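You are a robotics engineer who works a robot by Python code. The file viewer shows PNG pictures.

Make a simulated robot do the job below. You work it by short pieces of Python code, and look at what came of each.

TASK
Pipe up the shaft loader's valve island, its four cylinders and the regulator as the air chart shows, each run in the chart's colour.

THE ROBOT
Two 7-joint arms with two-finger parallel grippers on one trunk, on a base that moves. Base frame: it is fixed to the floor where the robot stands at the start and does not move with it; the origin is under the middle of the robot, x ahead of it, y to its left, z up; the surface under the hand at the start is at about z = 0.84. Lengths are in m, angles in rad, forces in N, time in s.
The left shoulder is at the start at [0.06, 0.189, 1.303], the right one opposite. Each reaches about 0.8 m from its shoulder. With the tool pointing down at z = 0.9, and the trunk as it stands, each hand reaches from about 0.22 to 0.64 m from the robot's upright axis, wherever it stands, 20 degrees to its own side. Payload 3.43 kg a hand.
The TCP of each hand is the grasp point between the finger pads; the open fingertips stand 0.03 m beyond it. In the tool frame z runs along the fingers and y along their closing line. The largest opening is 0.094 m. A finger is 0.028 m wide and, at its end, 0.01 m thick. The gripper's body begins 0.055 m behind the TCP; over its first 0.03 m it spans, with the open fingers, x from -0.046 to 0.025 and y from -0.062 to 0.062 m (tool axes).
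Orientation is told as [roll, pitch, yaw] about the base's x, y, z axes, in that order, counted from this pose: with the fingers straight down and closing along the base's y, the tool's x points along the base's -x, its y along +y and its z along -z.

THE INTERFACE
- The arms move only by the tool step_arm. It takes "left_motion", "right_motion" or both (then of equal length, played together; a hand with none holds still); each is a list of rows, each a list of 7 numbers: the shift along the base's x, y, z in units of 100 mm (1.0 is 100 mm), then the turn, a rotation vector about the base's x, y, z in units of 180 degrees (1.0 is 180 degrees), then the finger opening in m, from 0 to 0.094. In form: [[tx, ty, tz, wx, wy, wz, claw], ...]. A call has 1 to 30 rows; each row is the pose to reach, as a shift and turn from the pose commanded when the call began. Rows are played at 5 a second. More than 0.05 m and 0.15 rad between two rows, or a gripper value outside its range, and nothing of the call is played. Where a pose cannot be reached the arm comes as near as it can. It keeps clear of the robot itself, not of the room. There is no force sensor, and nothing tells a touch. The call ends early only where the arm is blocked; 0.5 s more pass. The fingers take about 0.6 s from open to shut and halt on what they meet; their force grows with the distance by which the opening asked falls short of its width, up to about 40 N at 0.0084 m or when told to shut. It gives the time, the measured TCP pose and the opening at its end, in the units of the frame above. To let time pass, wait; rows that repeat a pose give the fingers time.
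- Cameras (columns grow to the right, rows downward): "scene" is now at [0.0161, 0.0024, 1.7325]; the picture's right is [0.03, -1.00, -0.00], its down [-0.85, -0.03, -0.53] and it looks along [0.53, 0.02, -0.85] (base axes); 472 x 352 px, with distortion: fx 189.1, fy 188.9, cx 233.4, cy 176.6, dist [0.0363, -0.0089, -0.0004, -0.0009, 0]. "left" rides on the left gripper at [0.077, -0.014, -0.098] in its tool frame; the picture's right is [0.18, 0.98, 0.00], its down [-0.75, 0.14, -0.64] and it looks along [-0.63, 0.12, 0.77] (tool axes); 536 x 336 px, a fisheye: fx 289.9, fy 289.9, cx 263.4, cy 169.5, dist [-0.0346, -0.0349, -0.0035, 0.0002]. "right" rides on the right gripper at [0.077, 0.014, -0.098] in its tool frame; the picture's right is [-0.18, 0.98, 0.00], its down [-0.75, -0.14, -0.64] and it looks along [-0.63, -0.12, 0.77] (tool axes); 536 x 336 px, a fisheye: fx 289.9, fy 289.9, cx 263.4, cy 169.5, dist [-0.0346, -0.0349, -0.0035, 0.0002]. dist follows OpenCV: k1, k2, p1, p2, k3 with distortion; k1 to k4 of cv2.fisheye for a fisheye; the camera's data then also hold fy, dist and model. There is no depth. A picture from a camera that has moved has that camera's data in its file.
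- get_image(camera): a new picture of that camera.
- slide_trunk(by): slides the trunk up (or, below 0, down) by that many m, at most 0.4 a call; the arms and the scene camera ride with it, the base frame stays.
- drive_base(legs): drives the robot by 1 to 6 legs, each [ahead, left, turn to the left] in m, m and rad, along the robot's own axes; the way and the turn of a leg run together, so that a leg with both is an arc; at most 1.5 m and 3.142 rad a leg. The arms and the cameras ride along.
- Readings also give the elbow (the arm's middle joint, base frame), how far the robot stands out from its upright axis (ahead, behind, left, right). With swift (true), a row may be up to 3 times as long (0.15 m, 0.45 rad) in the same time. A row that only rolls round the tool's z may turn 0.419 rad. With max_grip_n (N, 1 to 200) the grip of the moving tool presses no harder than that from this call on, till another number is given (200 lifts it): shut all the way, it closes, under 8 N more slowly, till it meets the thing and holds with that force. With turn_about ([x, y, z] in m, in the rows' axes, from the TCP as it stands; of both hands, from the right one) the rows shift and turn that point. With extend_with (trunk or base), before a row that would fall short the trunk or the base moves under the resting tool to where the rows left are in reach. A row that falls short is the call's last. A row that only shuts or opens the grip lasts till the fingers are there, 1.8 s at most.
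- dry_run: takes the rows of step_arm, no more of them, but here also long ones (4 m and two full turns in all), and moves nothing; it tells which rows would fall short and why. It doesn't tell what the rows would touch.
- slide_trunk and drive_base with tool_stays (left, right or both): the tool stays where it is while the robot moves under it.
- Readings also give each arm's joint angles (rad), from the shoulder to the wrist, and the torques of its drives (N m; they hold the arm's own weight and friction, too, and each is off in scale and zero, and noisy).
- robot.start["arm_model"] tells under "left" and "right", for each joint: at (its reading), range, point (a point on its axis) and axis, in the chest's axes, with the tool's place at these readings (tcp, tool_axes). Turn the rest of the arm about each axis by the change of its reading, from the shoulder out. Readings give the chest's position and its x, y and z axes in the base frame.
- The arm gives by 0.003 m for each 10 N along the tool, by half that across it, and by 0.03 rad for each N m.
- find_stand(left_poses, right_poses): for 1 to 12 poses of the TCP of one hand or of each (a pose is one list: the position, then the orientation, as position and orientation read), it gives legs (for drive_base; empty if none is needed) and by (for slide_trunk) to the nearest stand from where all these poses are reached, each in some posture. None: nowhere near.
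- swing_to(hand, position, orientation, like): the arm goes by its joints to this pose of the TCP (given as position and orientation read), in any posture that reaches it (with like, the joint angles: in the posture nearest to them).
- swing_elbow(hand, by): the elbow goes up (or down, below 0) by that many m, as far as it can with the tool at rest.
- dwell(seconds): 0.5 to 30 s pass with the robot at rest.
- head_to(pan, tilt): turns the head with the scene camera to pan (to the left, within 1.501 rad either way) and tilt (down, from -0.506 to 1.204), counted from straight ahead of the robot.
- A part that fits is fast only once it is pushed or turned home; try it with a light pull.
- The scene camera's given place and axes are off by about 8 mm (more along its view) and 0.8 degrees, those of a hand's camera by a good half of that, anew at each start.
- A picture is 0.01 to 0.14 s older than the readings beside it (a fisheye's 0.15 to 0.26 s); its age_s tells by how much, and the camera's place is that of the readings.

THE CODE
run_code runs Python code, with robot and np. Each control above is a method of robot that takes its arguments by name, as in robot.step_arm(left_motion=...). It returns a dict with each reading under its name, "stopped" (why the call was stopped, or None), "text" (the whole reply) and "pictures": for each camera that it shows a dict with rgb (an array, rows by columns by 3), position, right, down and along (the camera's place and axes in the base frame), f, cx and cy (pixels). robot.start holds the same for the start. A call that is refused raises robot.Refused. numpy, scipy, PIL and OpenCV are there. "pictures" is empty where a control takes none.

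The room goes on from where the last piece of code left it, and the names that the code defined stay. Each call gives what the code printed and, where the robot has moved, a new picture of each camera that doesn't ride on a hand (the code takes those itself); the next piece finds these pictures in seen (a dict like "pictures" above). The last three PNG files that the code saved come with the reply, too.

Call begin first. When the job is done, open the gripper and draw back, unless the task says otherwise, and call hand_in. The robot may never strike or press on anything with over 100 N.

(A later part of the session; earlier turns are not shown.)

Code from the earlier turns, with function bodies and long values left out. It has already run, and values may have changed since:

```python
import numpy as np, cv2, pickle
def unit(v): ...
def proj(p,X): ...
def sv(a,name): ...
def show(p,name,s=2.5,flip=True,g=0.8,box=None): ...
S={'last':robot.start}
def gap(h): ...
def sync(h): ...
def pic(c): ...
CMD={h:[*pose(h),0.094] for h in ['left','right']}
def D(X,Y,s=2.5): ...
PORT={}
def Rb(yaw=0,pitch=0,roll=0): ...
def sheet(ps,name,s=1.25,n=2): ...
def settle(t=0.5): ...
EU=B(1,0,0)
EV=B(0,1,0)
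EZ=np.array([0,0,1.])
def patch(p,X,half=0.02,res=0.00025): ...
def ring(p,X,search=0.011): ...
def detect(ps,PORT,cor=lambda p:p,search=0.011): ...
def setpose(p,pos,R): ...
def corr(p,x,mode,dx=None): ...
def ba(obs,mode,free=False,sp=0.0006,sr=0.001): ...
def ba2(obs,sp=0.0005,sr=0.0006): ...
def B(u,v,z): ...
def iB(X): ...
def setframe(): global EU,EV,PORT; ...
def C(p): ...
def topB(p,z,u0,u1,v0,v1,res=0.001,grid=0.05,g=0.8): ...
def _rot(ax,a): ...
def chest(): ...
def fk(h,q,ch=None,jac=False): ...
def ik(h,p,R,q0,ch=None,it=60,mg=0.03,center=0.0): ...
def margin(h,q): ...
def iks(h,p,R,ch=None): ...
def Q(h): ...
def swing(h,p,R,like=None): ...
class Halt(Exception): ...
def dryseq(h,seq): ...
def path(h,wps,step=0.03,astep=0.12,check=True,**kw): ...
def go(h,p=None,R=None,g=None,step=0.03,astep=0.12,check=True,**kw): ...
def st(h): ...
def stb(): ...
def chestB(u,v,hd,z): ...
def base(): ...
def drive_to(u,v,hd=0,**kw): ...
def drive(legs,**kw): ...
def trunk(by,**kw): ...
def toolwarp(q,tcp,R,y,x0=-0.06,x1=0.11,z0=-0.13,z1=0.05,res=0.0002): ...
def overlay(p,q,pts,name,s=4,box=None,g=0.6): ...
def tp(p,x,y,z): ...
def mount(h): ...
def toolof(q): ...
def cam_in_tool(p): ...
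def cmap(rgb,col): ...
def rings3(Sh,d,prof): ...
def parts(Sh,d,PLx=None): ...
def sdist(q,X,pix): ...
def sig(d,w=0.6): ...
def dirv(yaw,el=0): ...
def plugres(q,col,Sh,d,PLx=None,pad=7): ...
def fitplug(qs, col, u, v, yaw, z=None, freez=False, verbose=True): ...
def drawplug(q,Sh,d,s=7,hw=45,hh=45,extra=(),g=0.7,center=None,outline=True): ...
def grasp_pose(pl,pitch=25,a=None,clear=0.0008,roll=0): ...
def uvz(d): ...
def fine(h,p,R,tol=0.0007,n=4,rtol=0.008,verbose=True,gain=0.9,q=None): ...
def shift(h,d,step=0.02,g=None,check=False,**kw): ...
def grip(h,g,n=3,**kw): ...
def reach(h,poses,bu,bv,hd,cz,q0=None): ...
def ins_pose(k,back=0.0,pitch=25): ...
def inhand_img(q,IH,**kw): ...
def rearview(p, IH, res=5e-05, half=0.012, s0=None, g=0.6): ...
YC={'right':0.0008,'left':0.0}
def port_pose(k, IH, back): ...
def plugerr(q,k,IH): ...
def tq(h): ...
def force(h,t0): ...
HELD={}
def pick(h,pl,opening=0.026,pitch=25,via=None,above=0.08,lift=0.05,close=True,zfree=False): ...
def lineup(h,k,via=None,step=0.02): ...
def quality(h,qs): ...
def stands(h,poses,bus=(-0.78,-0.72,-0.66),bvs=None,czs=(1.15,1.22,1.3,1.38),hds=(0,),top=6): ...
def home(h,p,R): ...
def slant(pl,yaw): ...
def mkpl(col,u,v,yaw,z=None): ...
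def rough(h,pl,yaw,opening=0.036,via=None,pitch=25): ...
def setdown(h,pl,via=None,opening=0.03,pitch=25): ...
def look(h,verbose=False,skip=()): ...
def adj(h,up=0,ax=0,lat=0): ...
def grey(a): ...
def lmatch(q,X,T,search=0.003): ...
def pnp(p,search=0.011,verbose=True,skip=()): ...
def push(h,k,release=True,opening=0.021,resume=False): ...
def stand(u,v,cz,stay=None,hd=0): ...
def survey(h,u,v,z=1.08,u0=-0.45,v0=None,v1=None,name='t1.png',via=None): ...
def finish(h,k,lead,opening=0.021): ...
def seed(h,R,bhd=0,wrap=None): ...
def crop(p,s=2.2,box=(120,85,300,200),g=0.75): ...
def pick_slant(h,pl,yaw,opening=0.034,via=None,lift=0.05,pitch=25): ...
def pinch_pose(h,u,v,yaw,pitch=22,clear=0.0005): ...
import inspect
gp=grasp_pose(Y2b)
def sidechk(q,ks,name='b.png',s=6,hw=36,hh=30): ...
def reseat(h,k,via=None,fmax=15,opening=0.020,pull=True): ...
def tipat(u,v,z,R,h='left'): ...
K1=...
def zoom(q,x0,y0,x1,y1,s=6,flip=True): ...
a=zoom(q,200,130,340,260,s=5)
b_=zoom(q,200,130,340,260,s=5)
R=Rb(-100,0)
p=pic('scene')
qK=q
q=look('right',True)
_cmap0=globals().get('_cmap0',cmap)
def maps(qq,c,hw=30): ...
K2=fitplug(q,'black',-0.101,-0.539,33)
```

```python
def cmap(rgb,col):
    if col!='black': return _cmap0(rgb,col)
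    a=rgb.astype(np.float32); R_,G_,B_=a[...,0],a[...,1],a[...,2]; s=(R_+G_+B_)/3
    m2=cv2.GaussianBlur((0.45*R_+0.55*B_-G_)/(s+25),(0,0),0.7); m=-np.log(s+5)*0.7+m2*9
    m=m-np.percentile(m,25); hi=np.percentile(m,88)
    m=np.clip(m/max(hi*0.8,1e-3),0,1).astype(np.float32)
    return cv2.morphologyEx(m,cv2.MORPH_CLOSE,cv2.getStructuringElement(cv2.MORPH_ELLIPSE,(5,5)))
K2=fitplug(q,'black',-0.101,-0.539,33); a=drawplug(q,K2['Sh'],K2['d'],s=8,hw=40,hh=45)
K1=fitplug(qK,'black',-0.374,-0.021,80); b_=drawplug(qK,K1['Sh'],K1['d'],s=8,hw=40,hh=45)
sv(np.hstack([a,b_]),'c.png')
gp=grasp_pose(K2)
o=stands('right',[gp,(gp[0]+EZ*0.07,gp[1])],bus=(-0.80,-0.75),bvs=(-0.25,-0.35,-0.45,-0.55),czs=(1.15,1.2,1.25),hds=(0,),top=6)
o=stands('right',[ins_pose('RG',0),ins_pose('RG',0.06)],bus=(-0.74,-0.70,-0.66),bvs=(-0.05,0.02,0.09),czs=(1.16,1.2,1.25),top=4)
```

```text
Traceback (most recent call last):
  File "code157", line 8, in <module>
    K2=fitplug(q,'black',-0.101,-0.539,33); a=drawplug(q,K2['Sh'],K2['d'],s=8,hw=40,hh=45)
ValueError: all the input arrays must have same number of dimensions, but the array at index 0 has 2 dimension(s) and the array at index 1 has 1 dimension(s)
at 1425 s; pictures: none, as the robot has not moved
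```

```python
cmap=_cmap0
_fit0=globals().get('_fit0',fitplug)
def repaint(q,c,hw=40):
    uv=proj(q,c[None])[0]; x,y=int(uv[0]),int(uv[1])
    a=q['rgb'].astype(np.float32); R_,G_,B_=a[...,0],a[...,1],a[...,2]; s=(R_+G_+B_)/3
    m2=cv2.GaussianBlur((0.45*R_+0.55*B_-G_)/(s+25),(0,0),0.7); m=(-np.log(s+5)*0.7+m2*9).astype(np.float32)
    m=cv2.morphologyEx(m,cv2.MORPH_CLOSE,cv2.getStructuringElement(cv2.MORPH_ELLIPSE,(5,5)))
    lo=np.percentile(m[max(0,y-hw):y+hw,x-hw:x+hw],25); hi=np.percentile(m[y-5:y+6,x-5:x+6],40)
    m=np.clip((m-lo)/max(hi-lo,1e-3),0,1); m=np.clip((m-0.15)/0.85,0,1)[...,None]
    out=np.array([80,85,85.])*(1-m)+np.array([30,60,160.])*m
    br=np.clip(((R_+G_)/2-B_)/(s+25)*3-0.15,0,1)[...,None]
    out=out*(1-br)+a*br
    return dict(q,rgb=out.astype(np.uint8))
def fitplug(qs,col,u,v,yaw,z=None,**kw):
    if col!='black': return _fit0(qs,col,u,v,yaw,z=z,**kw)
    c=B(u,v,0.847 if z is None else z)-dirv(np.radians(yaw))*0.013
    q2=repaint(qs,c); S['rep']=q2; y=_fit0(q2,'blue',u,v,yaw,z=z,**kw); y['col']='black'; return y
K2=fitplug(q,'black',-0.101,-0.539,33); a=drawplug(q,K2['Sh'],K2['d'],s=6,hw=35,hh=45); a2=drawplug(S['rep'],K2['Sh'],K2['d'],s=6,hw=35,hh=45)
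K1=fitplug(qK,'black',-0.374,-0.021,80); b_=drawplug(qK,K1['Sh'],K1['d'],s=6,hw=35,hh=45); b2=drawplug(S['rep'],K1['Sh'],K1['d'],s=6,hw=35,hh=45)
sv(np.hstack([a,a2,b_,b2]),'c.png')
gp=grasp_pose(K2)
o=stands('right',[gp,(gp[0]+EZ*0.07,gp[1])],bus=(-0.80,-0.75),bvs=(-0.25,-0.35,-0.45,-0.55),czs=(1.15,1.2,1.25),hds=(0,),top=6)
o=stands('right',[ins_pose('RG',0),ins_pose('RG',0.06)],bus=(-0.74,-0.70,-0.66),bvs=(-0.05,0.02,0.09),czs=(1.16,1.2,1.25),top=4)
```

```text
blue plug u -0.1034 v -0.5398 yaw 32.6 z 0.8470 el 0.0 rms 0.132
blue plug u -0.3760 v -0.0218 yaw 76.9 z 0.8470 el -0.0 rms 0.160
m 0.37 u -0.75 v -0.35 hd 0 cz 1.15 [[0.13, 0.97, 0.37, 1.09, 0.67, 0.45, -1.27], [0.13, 0.83, 0.32, 1.18, 0.56, 0.54, -1.14]]
m 0.33 u -0.75 v -0.45 hd 0 cz 1.15 [[-0.08, 0.96, 0.38, 1.1, 0.59, 0.37, -1.01], [-0.08, 0.82, 0.33, 1.19, 0.47, 0.46, -0.88]]
m 0.33 u -0.75 v -0.55 hd 0 cz 1.15 [[-0.27, 1.04, 0.31, 1.04, 0.36, 0.36, -0.61], [-0.27, 0.89, 0.28, 1.11, 0.29, 0.46, -0.53]]
m 0.32 u -0.75 v -0.35 hd 0 cz 1.20 [[0.13, 1.1, 0.39, 1.0, 0.74, 0.42, -1.34], [0.13, 0.92, 0.36, 1.12, 0.64, 0.47, -1.23]]
m 0.30 u -0.75 v -0.45 hd 0 cz 1.20 [[-0.08, 1.09, 0.4, 1.01, 0.67, 0.33, -1.1], [-0.08, 0.92, 0.37, 1.13, 0.56, 0.39, -0.98]]
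m 0.29 u -0.75 v -0.55 hd 0 cz 1.20 [[-0.27, 1.18, 0.3, 0.96, 0.41, 0.32, -0.66], [-0.27, 0.99, 0.3, 1.06, 0.34, 0.38, -0.59]]
m 0.37 u -0.66 v -0.05 hd 0 cz 1.16 [[-0.28, 0.76, 0.25, 1.15, -0.22, 0.56, 0.44], [-0.31, 0.55, 0.35, 1.43, -0.33, 0.41, 0.59]]
m 0.34 u -0.70 v 0.09 hd 0 cz 1.16 [[0.0, 0.86, 0.2, 1.04, 0.0, 0.61, -0.0], [0.0, 0.61, 0.33, 1.35, 0.0, 0.42, -0.01]]
m 0.33 u -0.70 v 0.02 hd 0 cz 1.16 [[-0.13, 0.88, 0.18, 1.02, -0.09, 0.63, 0.19], [-0.15, 0.63, 0.32, 1.32, -0.14, 0.45, 0.26]]
m 0.33 u -0.70 v 0.02 hd 0 cz 1.20 [[-0.13, 0.93, 0.22, 1.0, -0.1, 0.55, 0.21], [-0.15, 0.69, 0.35, 1.31, -0.17, 0.36, 0.3]]
at 1425 s; pictures: c.png
```

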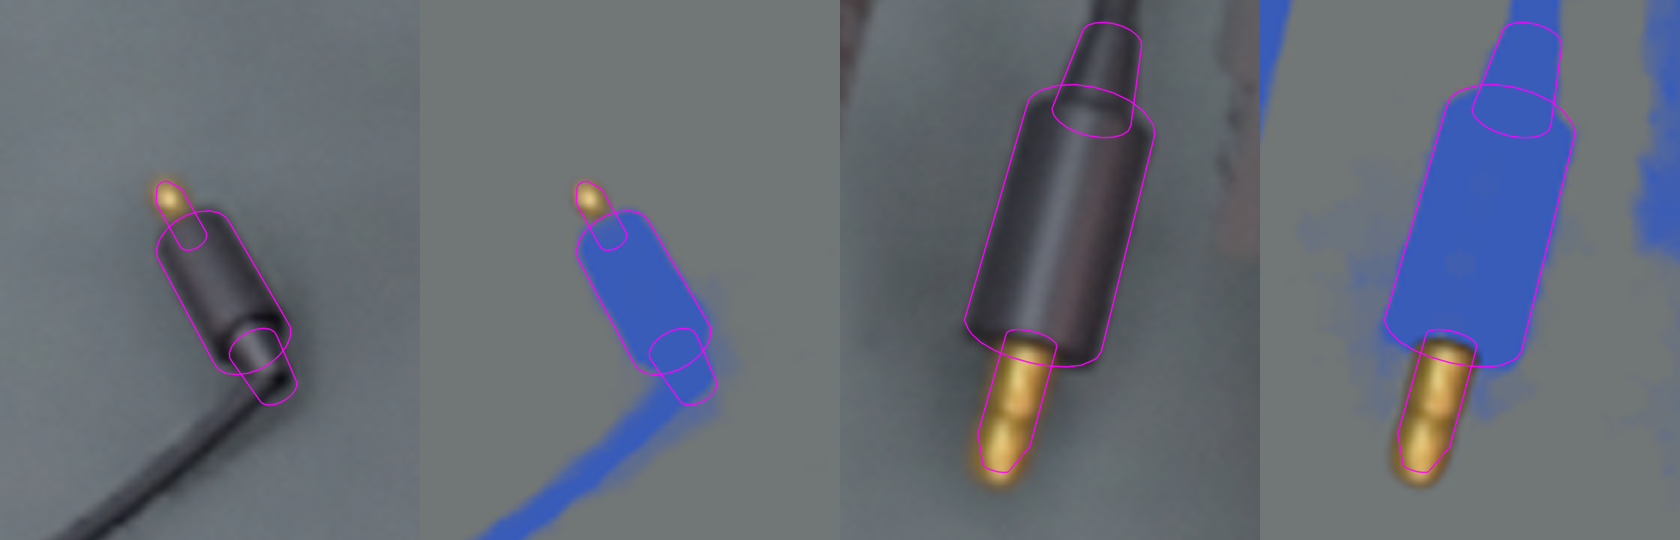

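```python
path('right',[(B(-0.22,-0.57,0.99),Rb(25,16),0.034)])
path('left',[(B(-0.42,-0.08,1.04),Rb(0,5),0.05)])
stand(-0.755,-0.36,1.16,'right'); stb(); st('right')
q=pick('right',K2,opening=0.034,close=False); st('right')
```

```text
base uv [-0.761 -0.356] heading -0.2 chest z 1.2943 stands out [0.571, 0.26, 0.313, 0.287]
base uv [-0.761 -0.356] heading -0.2 chest z 1.1666 stands out [0.57, 0.26, 0.314, 0.283]
right uvz [-0.2218 -0.5681  0.9887] yaw 24.9 pitch 16.3 roll -0.0 gap 0.0337 err [0. 0. 0.] q [0.1, 0.43, 0.6, 1.38, 0.3, 0.51, -0.78] t 1433.5
blue plug u -0.1041 v -0.5400 yaw 34.1 z 0.8470 el 0.0 rms 0.162
blue plug u -0.1126 v -0.5459 yaw 26.1 z 0.8470 el 0.0 rms 0.348
blue plug u -0.1181 v -0.5514 yaw 18.0 z 0.8470 el -0.0 rms 0.357
in tool before closing [-7.1 -1.8 33.7] [-0.898 -0.141  0.417]
right uvz [-0.138  -0.5582  0.8742] yaw 26.2 pitch 24.9 roll -0.2 gap 0.0337 err [-0.6 -1.7  0.8] q [0.1, 0.89, 0.6, 0.96, 0.62, 0.38, -1.1] t 1440.6
at 1441 s; pictures: scene, pick.png
```

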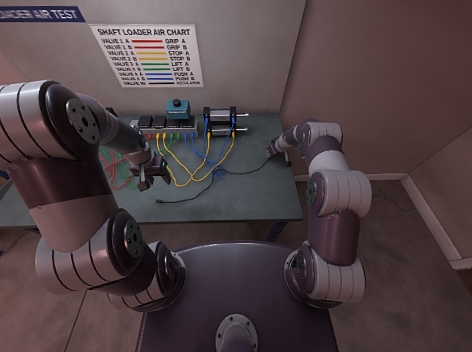

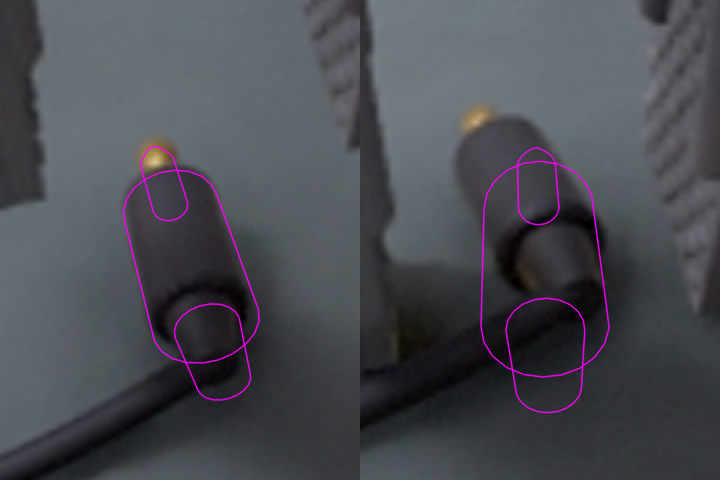

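```python
from scipy.ndimage import map_coordinates, gaussian_filter
from scipy.optimize import minimize
def edgefit(q,u,v,yaw,z=0.847,verbose=True):
    a=q['rgb'].astype(float); L=gaussian_filter(np.log(a.mean(2)+8),0.6)
    br=gaussian_filter(np.clip(((a[...,0]+a[...,1])/2-a[...,2])/(a.mean(2)+25),0,1),0.6)
    ang=np.linspace(0,2*np.pi,48,endpoint=False); rb=0.007
    def outline(x):
        Sh=B(x[0],x[1],z); d=dirv(np.radians(x[2])); e1=np.cross(EZ,d)
        ring_=lambda t,r: Sh+d*t+r*(np.outer(np.cos(ang),e1)+np.outer(np.sin(ang),EZ))
        f=proj(q,ring_(0,rb)); r=proj(q,ring_(-0.026,rb))
        ax=unit(f.mean(0)-r.mean(0)); n=np.array([-ax[1],ax[0]]); P=[];N=[]
        for sg in (1,-1):
            i=np.argmax(sg*(f@n)); j=np.argmax(sg*(r@n)); t=np.linspace(0.05,0.9,16)[:,None]
            P.append(f[i]*(1-t)+r[j]*t); dd=unit(f[i]-r[j]); N.append(np.tile(sg*np.array([-dd[1],dd[0]]),(16,1)))
        tg=np.roll(f,-1,0)-np.roll(f,1,0); nn=np.stack([tg[:,1],-tg[:,0]],1); nn/=np.linalg.norm(nn,axis=1)[:,None]
        nn*=np.sign(((f-f.mean(0))*nn).sum(1))[:,None]; k=(nn@ax)>0.3
        P.append(f[k]); N.append(nn[k])
        return np.vstack(P),np.vstack(N),Sh,d
    smp=lambda I,P: map_coordinates(I,[P[:,1],P[:,0]],order=1,mode='nearest')
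    def score(x):
        P,N,Sh,d=outline(x); g=smp(L,P+N*0.9)-smp(L,P-N*0.9); return np.clip(g,-0.05,0.3).mean()
    best=max(((score([u+a_,v+b,yaw+c]),[u+a_,v+b,yaw+c]) for a_ in np.arange(-.003,.0031,.001) for b in np.arange(-.003,.0031,.001) for c in (-4,-2,0,2,4)),key=lambda t:t[0])[1]
    sc=np.array([0.001,0.001,2]); r=minimize(lambda y:-score(best+y*sc),np.zeros(3),method='Nelder-Mead',options=dict(initial_simplex=np.vstack([np.zeros(3),np.eye(3)*0.5]),xatol=0.02,fatol=1e-5))
    x=best+r.x*sc
    if verbose: print('edgefit u %.4f v %.4f yaw %.1f score %.3f'%(x[0],x[1],x[2],-r.fun))
    return dict(col='black',u=x[0],v=x[1],yaw=x[2],z=z,el=0,rms=0.1 if -r.fun>0.08 else 0.3,Sh=B(x[0],x[1],z),d=dirv(np.radians(x[2])))
def fitplug(qs,col,u,v,yaw,z=None,**kw):
    if col!='black': return _fit0(qs,col,u,v,yaw,z=z,**kw)
    return edgefit(qs,u,v,yaw,0.847 if z is None else z,verbose=kw.get('verbose',True))
y=edgefit(q,-0.103,-0.539,33.5); a=drawplug(q,y['Sh'],y['d'],s=6,hw=35,hh=45)
shift('right',EZ*0.03,step=0.01); settle(); q=look('right')
K2=edgefit(q,-0.103,-0.539,33.5); b_=drawplug(q,K2['Sh'],K2['d'],s=6,hw=35,hh=45)
y=edgefit(qK,-0.376,-0.0218,77); c_=drawplug(qK,y['Sh'],y['d'],s=6,hw=35,hh=45)
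sv(np.hstack([a,b_,c_]),'c.png')
```

```text
edgefit u -0.1072 v -0.5431 yaw 32.2 score 0.284
edgefit u -0.1067 v -0.5398 yaw 31.8 score 0.182
edgefit u -0.3762 v -0.0224 yaw 78.0 score 0.284
at 1442 s; pictures: scene, c.png
```

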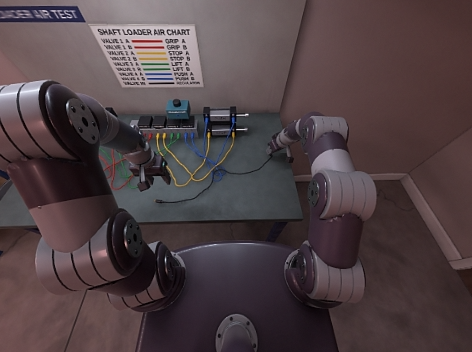

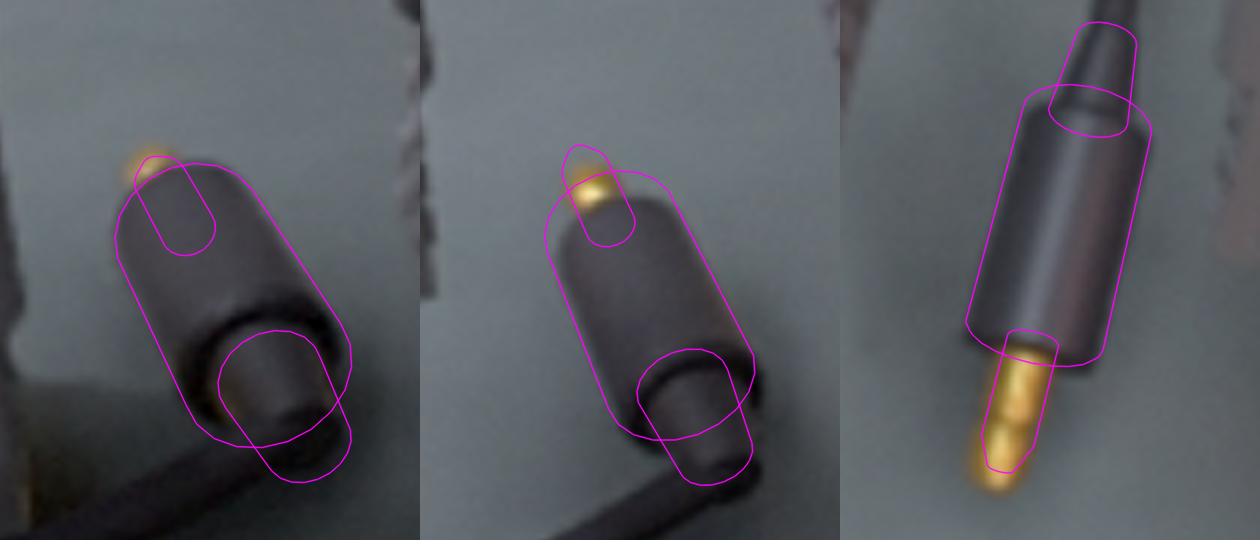

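```python
def edgefit2(q,u,v,yaw,z=0.847):
    d=dirv(np.radians(yaw)); du,dv=d@EU,d@EV; import io,contextlib
    out=[]
    for s in (-0.007,0,0.007):
        f=io.StringIO()
        with contextlib.redirect_stdout(f): y=edgefit(q,u+s*du,v+s*dv,yaw,z)
        out.append((float(f.getvalue().split()[-1]),f.getvalue(),y))
    o=max(out,key=lambda t:t[0]); print(o[1].strip()); return o[2]
def fitplug(qs,col,u,v,yaw,z=None,**kw):
    if col!='black': return _fit0(qs,col,u,v,yaw,z=z,**kw)
    return edgefit2(qs,u,v,yaw,0.847 if z is None else z)
K2=edgefit2(q,-0.107,-0.543,32); sv(drawplug(q,K2['Sh'],K2['d'],s=6,hw=35,hh=45),'c.png')
q=pick('right',K2,opening=0.030,close=False,above=0.04); st('right')
```

```text
edgefit u -0.1110 v -0.5425 yaw 31.8 score 0.291
edgefit u -0.1098 v -0.5435 yaw 31.6 score 0.295
edgefit u -0.1082 v -0.5426 yaw 31.7 score 0.285
edgefit u -0.1119 v -0.5441 yaw 32.5 score 0.270
in tool before closing [-10.6   0.1  34.5] [-0.908  0.021  0.418]
right uvz [-0.132  -0.5557  0.8734] yaw 31.4 pitch 24.8 roll -0.3 gap 0.03 err [ 0.6  0.1 -1.7] q [0.1, 0.93, 0.57, 0.91, 0.61, 0.46, -1.17] t 1447.0
at 1447 s; pictures: scene, c.png, pick.png
```

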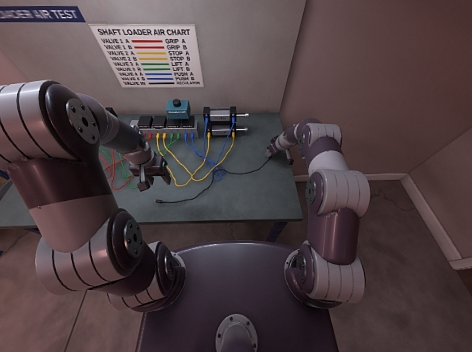

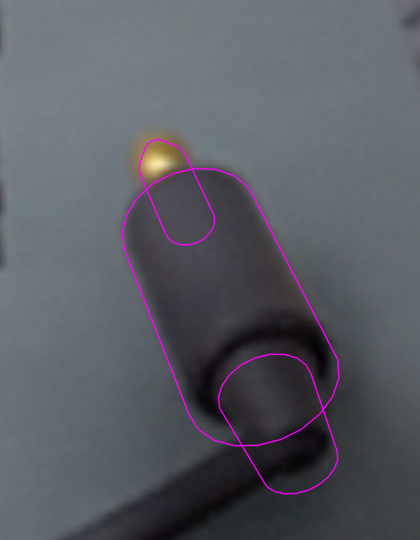

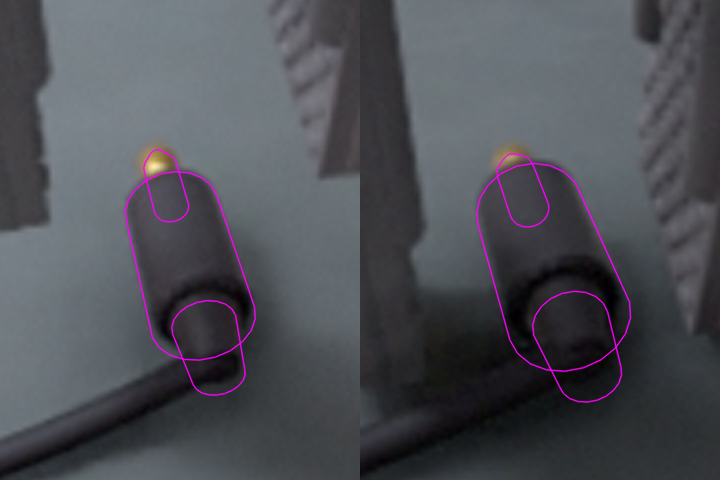

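```python
shift('right',-K2['d']*0.002,step=0.005); settle(); q=look('right'); y=edgefit2(q,-0.110,-0.543,32); a1=drawplug(q,y['Sh'],y['d'],s=4,hw=45,hh=60)
IH=dict(Sh=q['TR'].T@(y['Sh']-q['T']),d=q['TR'].T@y['d'],col='black'); print(np.round(IH['Sh']*1000,1),np.round(IH['d'],3)); st('right')
IH['Sh'][1]=YC['right']; IH['d'][1]=0; IH['d']=unit(IH['d']); HELD['right']=IH
print('gap',grip('right',0.0,4)); settle(); shift('right',EZ*0.05,step=0.015); settle(); q=look('right'); print(gap('right'))
sv(np.hstack([a1,inhand_img(q,IH,s=4,hw=45,hh=60),rearview(q,IH)]),'pick.png')
```

```text
edgefit u -0.1106 v -0.5440 yaw 32.7 score 0.273
[-13.4  -0.2  36.2] [-0.908  0.024  0.418]
right uvz [-0.1339 -0.5578  0.8749] yaw 31.4 pitch 24.8 roll -0.3 gap 0.03 err [ 0.2 -0.8 -0.2] q [0.11, 0.92, 0.58, 0.92, 0.61, 0.45, -1.18] t 1447.9
gap 0.0124
0.0124
at 1451 s; pictures: scene, pick.png
```

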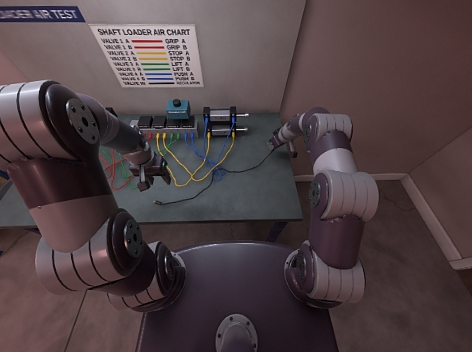

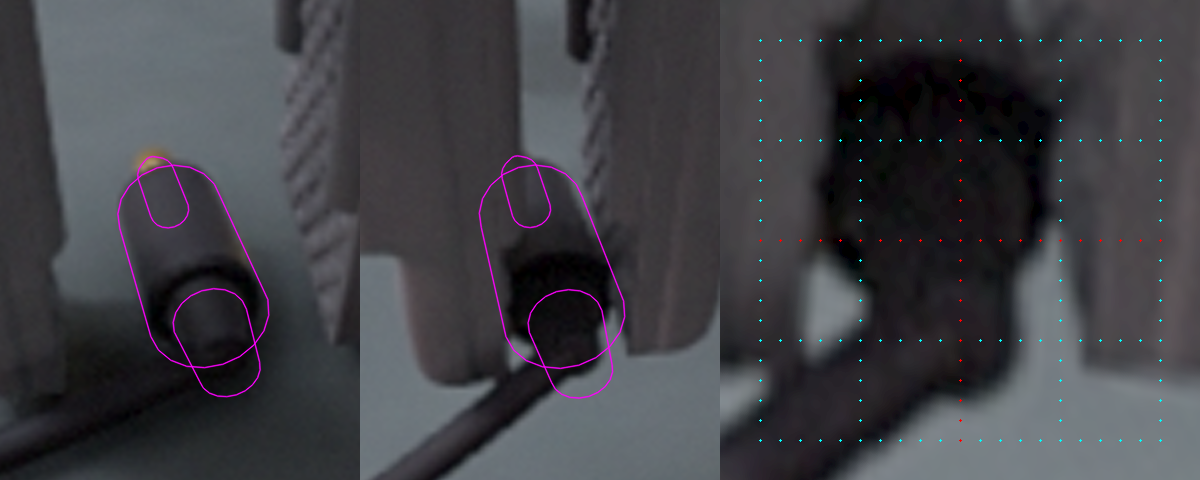

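```python
path('right',[(B(-0.15,-0.50,0.99),Rb(15,22)),(B(-0.17,-0.42,1.02),Rb(5,22))],step=0.015); st('right')
stand(-0.76,-0.12,1.19,'right'); st('right')
path('right',[(B(-0.17,-0.25,1.03),Rb(0,25))],step=0.015); st('right'); st('left')
p=pic('scene'); sv(zoom(p,140,120,360,270,s=5,flip=False),'c.png')
```

```text
right uvz [-0.1694 -0.4206  1.0202] yaw 5.2 pitch 22.0 roll -0.2 gap 0.0124 err [ 0.4 -0.7  0.2] q [-0.26, 0.56, 0.45, 1.26, -0.14, 0.5, 0.28] t 1454.8
base uv [-0.759 -0.124] heading -0.2 chest z 1.1877 stands out [0.614, 0.26, 0.314, 0.356]
right uvz [-0.1703 -0.4221  1.0205] yaw 4.7 pitch 21.9 roll -0.1 gap 0.0124 err [0. 0. 0.] q [0.26, 0.58, 0.47, 1.26, 0.27, 0.48, -0.56] t 1461.1
right uvz [-0.1691 -0.2496  1.0309] yaw 0.1 pitch 25.2 roll -0.0 gap 0.0122 err [1.  0.1 0.9] q [-0.14, 0.5, 0.49, 1.36, -0.16, 0.35, 0.27] t 1463.9
left uvz [-0.3816  0.1447  1.0397] yaw -0.1 pitch 4.8 roll 0.1 gap 0.0506 err [ 0.   0.1 -0.1] q [0.25, 0.14, 0.44, 2.03, 0.04, 0.46, -0.29] t 1463.9
at 1464 s; pictures: scene, c.png
```

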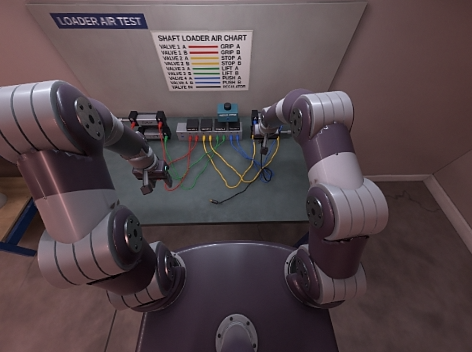

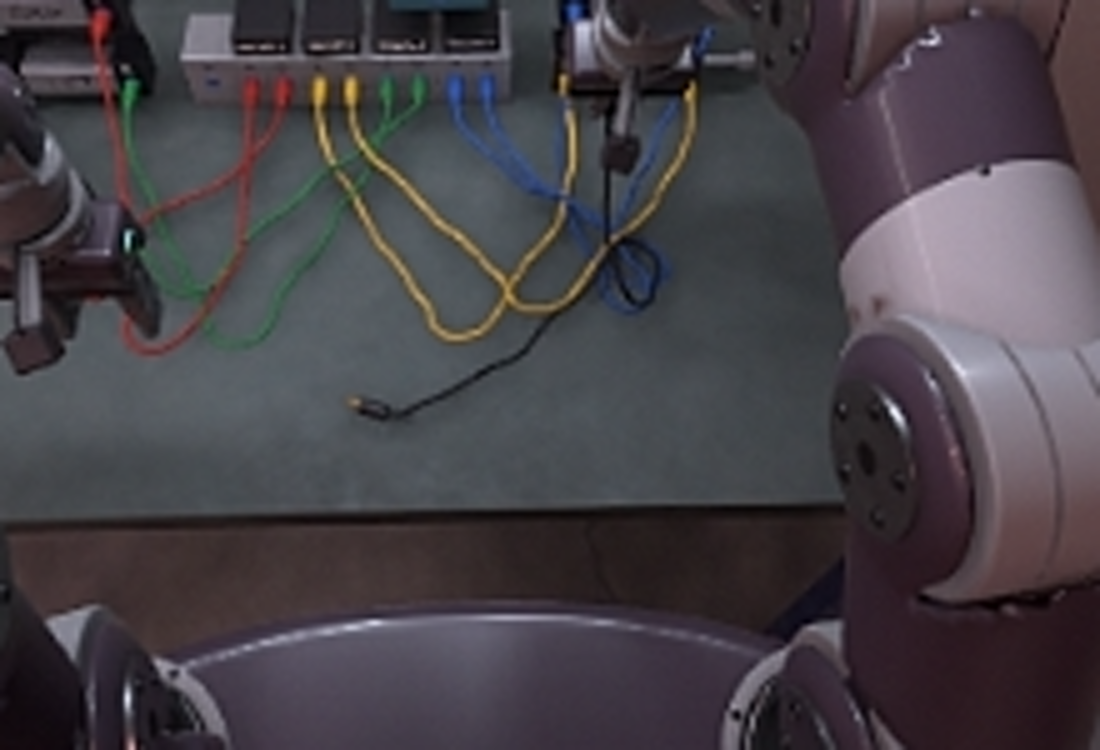

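```python
stand(-0.73,0.0,1.19,'right')
path('right',[(B(-0.17,-0.11,1.02),Rb(0,25))],step=0.015); settle(); st('right')
c=iB(CMD['left'][0]); print(c)
path('left',[(B(-0.25,0.17,1.08),Rb(-45,15),0.094),(B(-0.17,0.035,1.07),Rb(-80,32),0.094)]); settle(); st('left')
ql=look('left',True); qr=look('right',True); IH=HELD['right']
Sh=qr['T']+qr['TR']@IH['Sh']; d=qr['TR']@IH['d']
show(ql,'a.png'); sv(np.hstack([drawplug(ql,Sh,d,s=9,hw=45,hh=35),drawplug(ql,Sh,d,s=9,hw=45,hh=35,outline=False)]),'b.png')
```

```text
base uv [-0.733  0.001] heading 0.2 chest z 1.1872 stands out [0.584, 0.26, 0.313, 0.302]
right uvz [-0.1693 -0.1112  1.0205] yaw 0.3 pitch 24.9 roll -0.1 gap 0.0122 err [ 0.3 -1.3  0.5] q [-0.18, 0.42, 0.57, 1.45, -0.27, 0.28, 0.42] t 1470.3
[-0.3551052   0.26969706  1.0409    ]
left uvz [-0.1686  0.0348  1.0701] yaw -79.7 pitch 32.0 roll -0.2 gap 0.094 err [ 1.3 -0.6  0.1] q [-0.1, 0.64, 0.32, 1.25, 0.71, 0.9, -1.73] t 1474.0
pnp ['l1B', 'l2A', 'l2B'] res 0.09 d uvz mm [-0.2 -0.9 -0.5] rot mrad [-0.5  0.2  0.1]
pnp ['IN', 'l3A', 'l3B', 'lPA'] res 0.11 d uvz mm [ 0.4  0.7 -0.1] rot mrad [-0.6 -0.2 -0. ]
at 1474 s; pictures: scene, a.png, b.png
```

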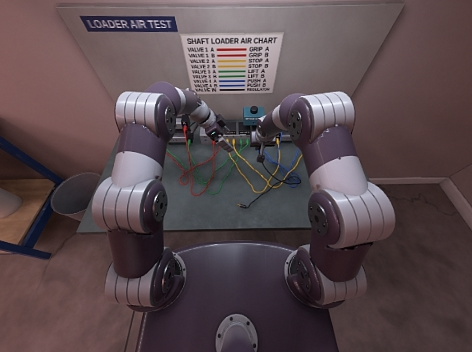

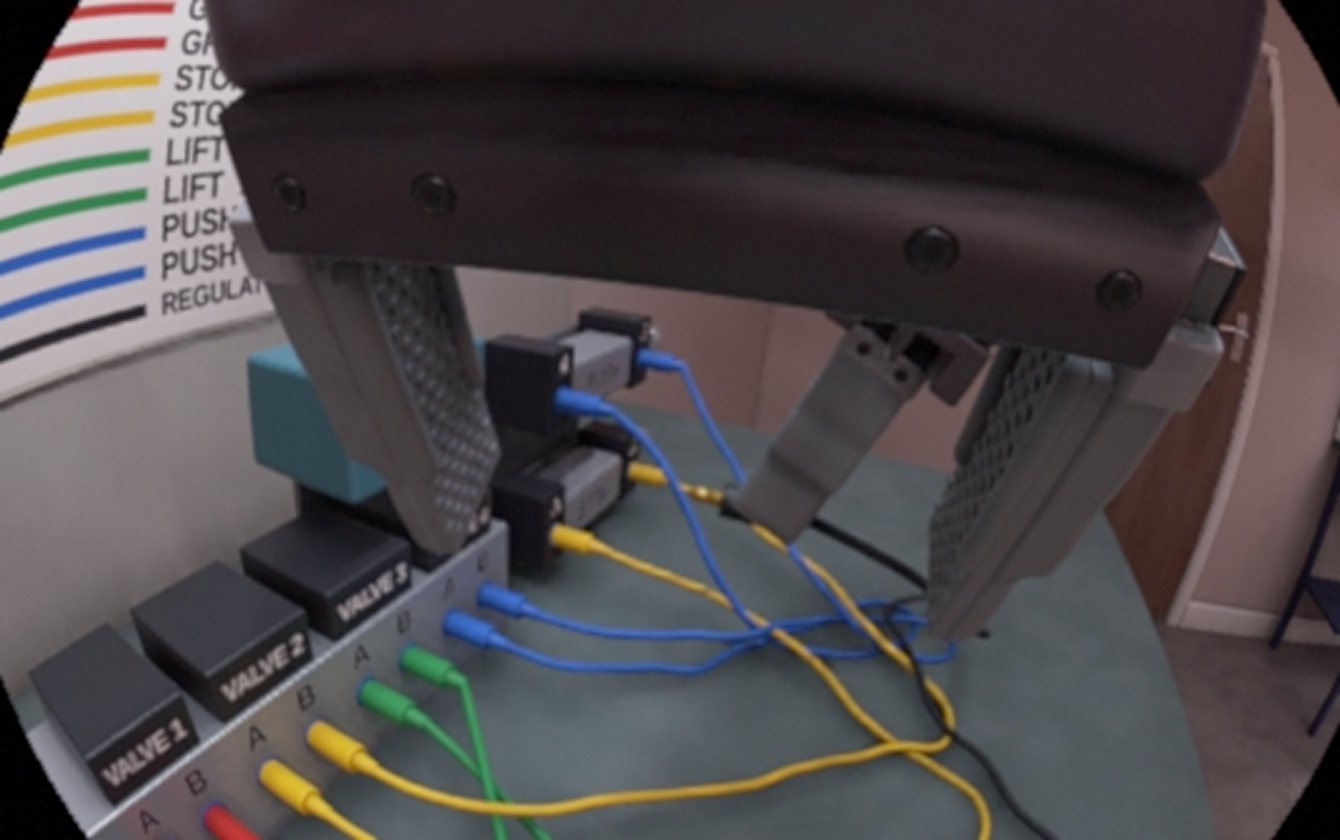

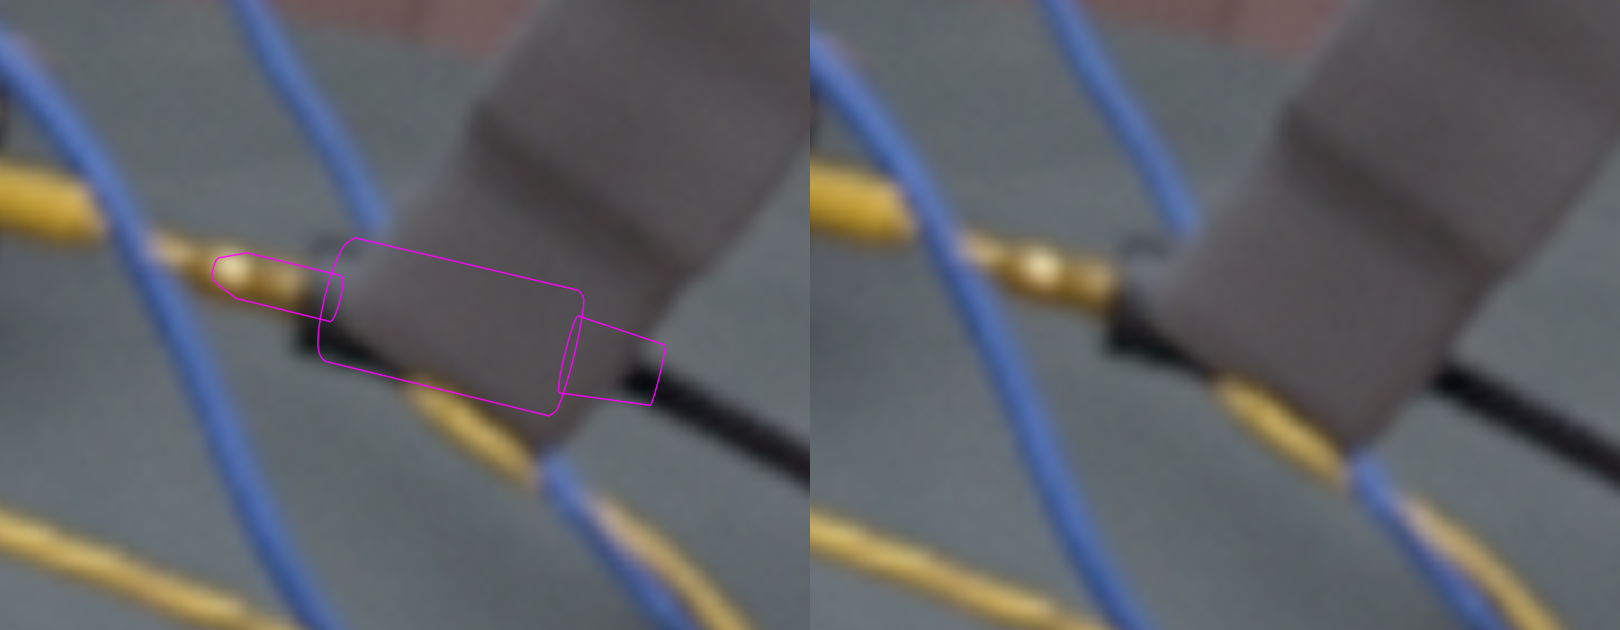

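```python
path('right',[(B(-0.185,-0.10,1.045),Rb(0,25))],step=0.015); settle()
ql=look('left',True); qr=look('right',True); IH=HELD['right']
Sh=qr['T']+qr['TR']@IH['Sh']; d=qr['TR']@IH['d']
a=np.hstack([drawplug(ql,Sh,d,s=9,hw=45,hh=30),drawplug(ql,Sh+d*0.0022,d,s=9,hw=45,hh=30)])
b_=np.hstack([drawplug(ql,Sh,d,s=9,hw=45,hh=30,outline=False),cv2.resize(drawplug(qr,Sh+d*0.0022,d,s=6,hw=67,hh=45),(810,540))])
sv(np.vstack([a,b_]),'b.png')
```

```text
pnp ['l1B', 'l2A', 'l2B'] res 0.09 d uvz mm [-0.4 -0.8 -0.4] rot mrad [-0.5  0.2  0.1]
pnp: no marks
at 1476 s; pictures: scene, b.png
```

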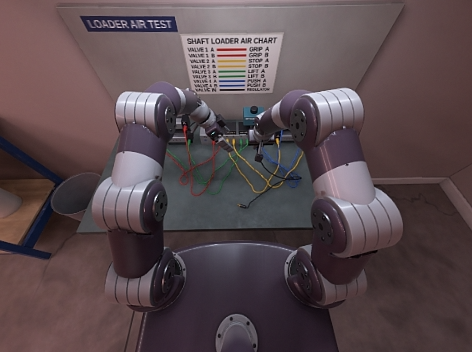

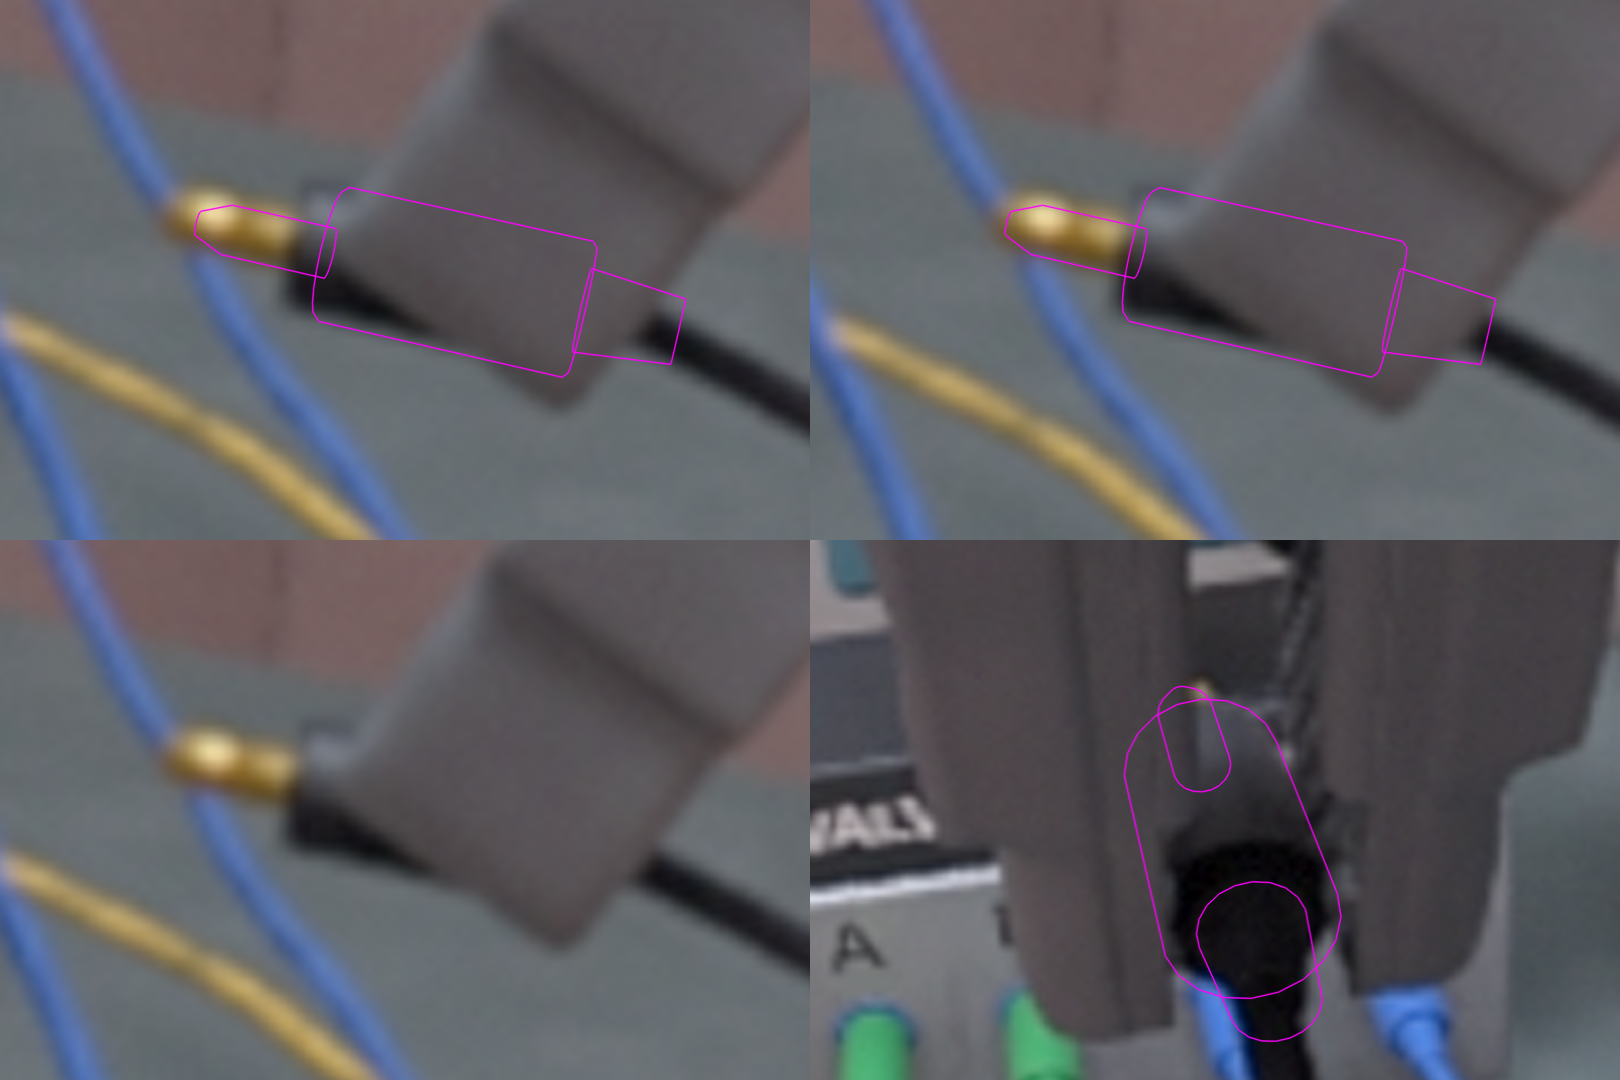

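```python
IH=HELD['right']; up=np.array([-0.423,0,-0.906])
IH['Sh']=IH['Sh']+IH['d']*0.0028; IH['d']=unit(IH['d']-up*np.radians(1.0)); print(IH)
path('left',[(B(-0.25,0.20,1.08),Rb(-40,15),0.094),(B(-0.36,0.28,1.06),Rb(0,5),0.05)])
stand(-0.70,0.06,1.19,'right')
lineup('right','RG')
q=look('right',True); IH=HELD['right']; Sh=q['T']+q['TR']@IH['Sh']; d=q['TR']@IH['d']
sv(np.hstack([drawplug(q,Sh,d,s=8,hw=35,hh=50),drawplug(q,PORT['RG'],EU,s=8,hw=35,hh=50)]),'b.png'); show(q,'a.png')
```

```text
{'Sh': array([-0.01592139,  0.0008    ,  0.03735464]), 'd': array([-0.90115657,  0.        ,  0.43349375]), 'col': 'black'}
base uv [-0.699  0.061] heading -0.1 chest z 1.1873 stands out [0.539, 0.259, 0.326, 0.265]
right uvz [-0.0492 -0.1004  1.0223] yaw -0.4 pitch 25.7 roll -0.1 gap 0.0122 err [-1.8  0.2  0.6] q [-0.05, 0.74, 0.37, 1.12, -0.05, 0.46, 0.1] t 1490.3
lined up RG [-3.4  0.1  0.4] rings 9
pnp ['l1A', 'l1B', 'l2A', 'l2B', 'l3A', 'l3B', 'l4B', 'lSA', 'lPA'] res 0.09 d uvz mm [ 0.4 -0.6 -0.3] rot mrad [-0.4 -0.3  0.3]
at 1491 s; pictures: scene, b.png, a.png
```

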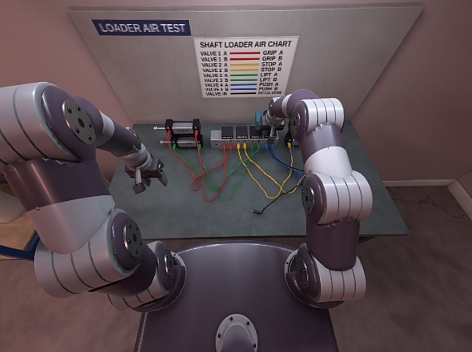

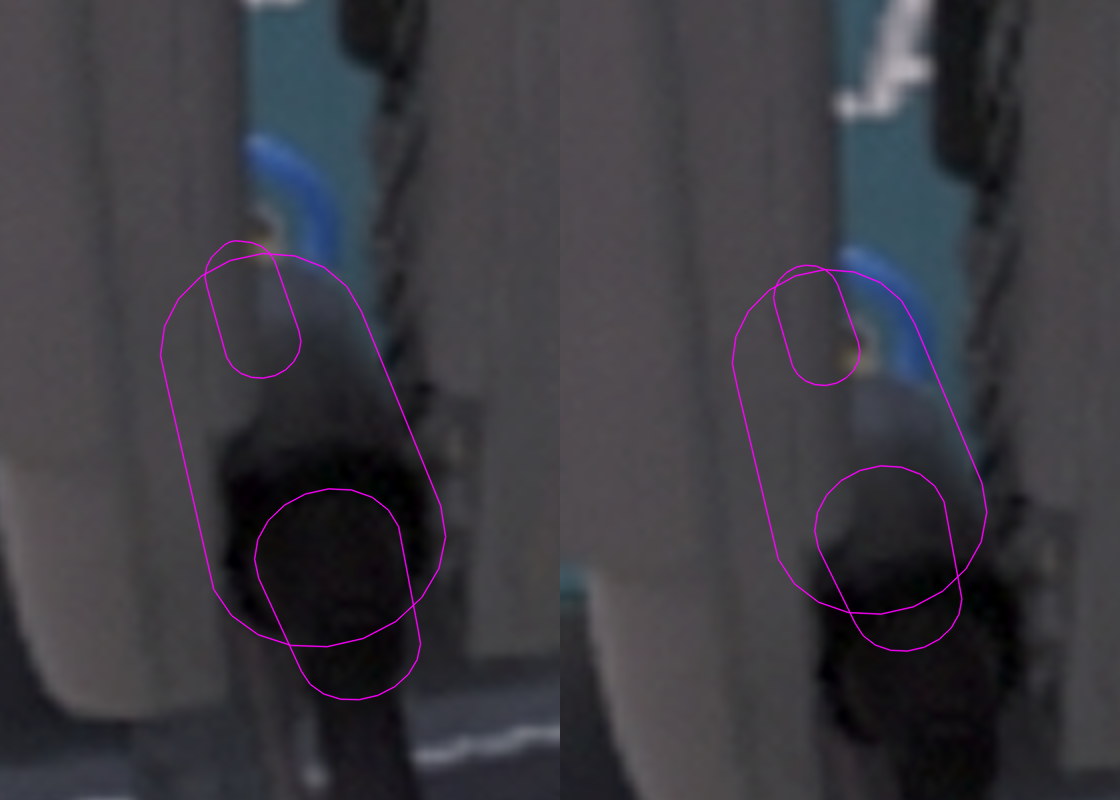

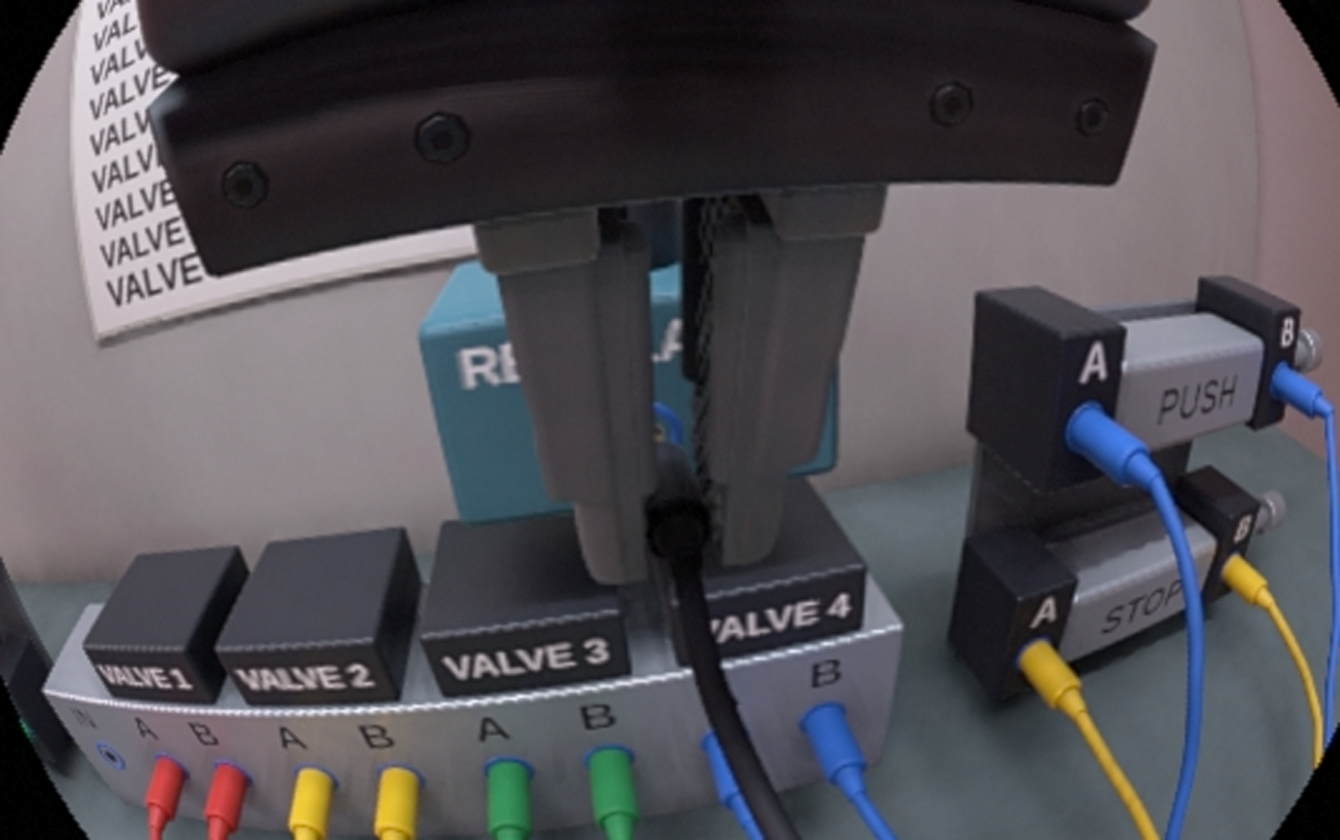

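```python
push('right','RG')
```

```text
cmd -14.4 shoulder [-14.2  -0.1   0.1] F [-0.3  0.3  0.6] gap 0.0122 marks 9
  cmd -11.4 shoulder [-11.6   0.2  -0. ] F [1.1 0.6 0.6] gap 0.0122 marks 9
  cmd -7.4 shoulder [-7.1  0.1  0.1] F [ 2.1 -1.5  2. ] gap 0.0122 marks 8
  cmd -2.4 shoulder [-4.9  0.3  0.1] F [ 9.4 -1.3  0.2] gap 0.0122 marks 8
  cmd 0.6 shoulder [-4.2  0.2  0.1] F [11.1 -1.2  0.1] gap 0.0122 marks 8
  cmd 3.6 shoulder [-0.1  0.2  0.1] F [ 8.3 -1.3  2.4] gap 0.0122 marks 8
  cmd 6.1 shoulder [-0.1  0.2  0.2] F [13.7  0.5  1.4] gap 0.0122 marks 8
  cmd -2.1 shoulder [-0.   0.2  0.1] F [-1.1  0.3  1.9] gap 0.0122 marks 8
  light pull: moved 0.0 mm
at 1505 s; pictures: scene, push.png
```

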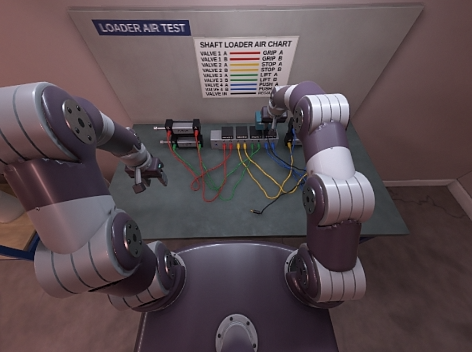

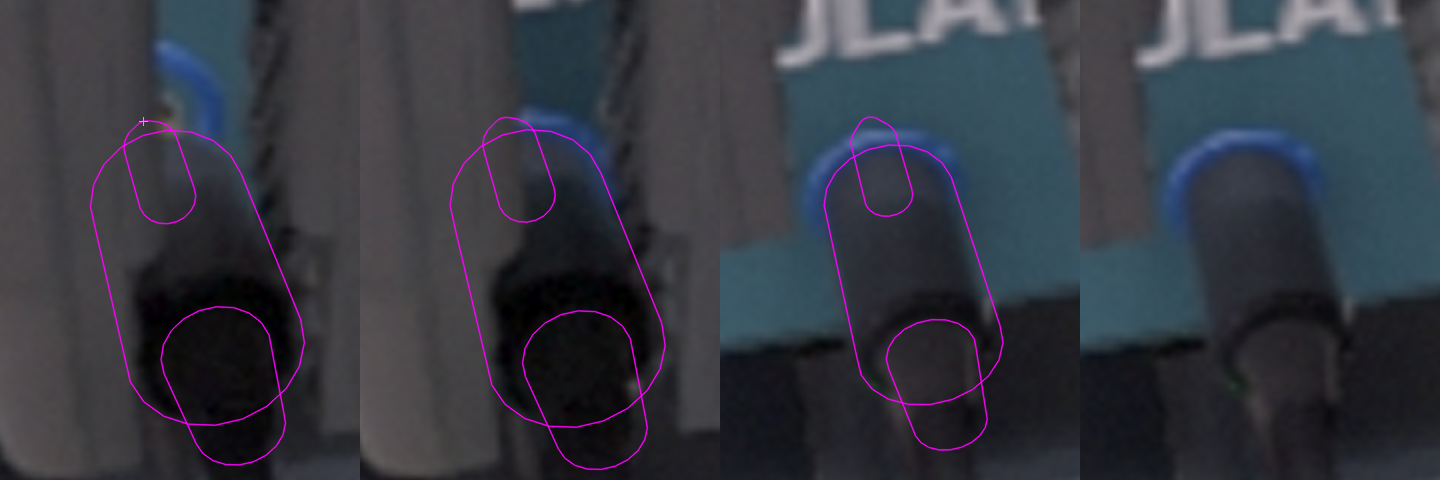

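```python
path('right',[(B(-0.11,-0.10,1.09),Rb(0,25),0.05),(B(-0.22,-0.09,1.08),Rb(0,15),0.094)])
trunk(0.07,tool_stays='both')
path('right',[(B(-0.375,-0.06,0.99),Rb(30,0),0.094)]); settle(); st('right')
q=look('right',True); show(q,'a.png')
sv(topB(q,0.847,-0.46,-0.26,-0.16,0.08,0.00025),'t1.png')
```

```text
right uvz [-0.3741 -0.0578  0.9879] yaw 29.9 pitch -0.1 roll 0.3 gap 0.0943 err [ 1.5  1.8 -2.1] q [-0.25, 0.29, 0.76, 1.96, 0.01, 0.14, -0.29] t 1511.4
pnp: no marks
at 1511 s; pictures: scene, a.png, t1.png
```

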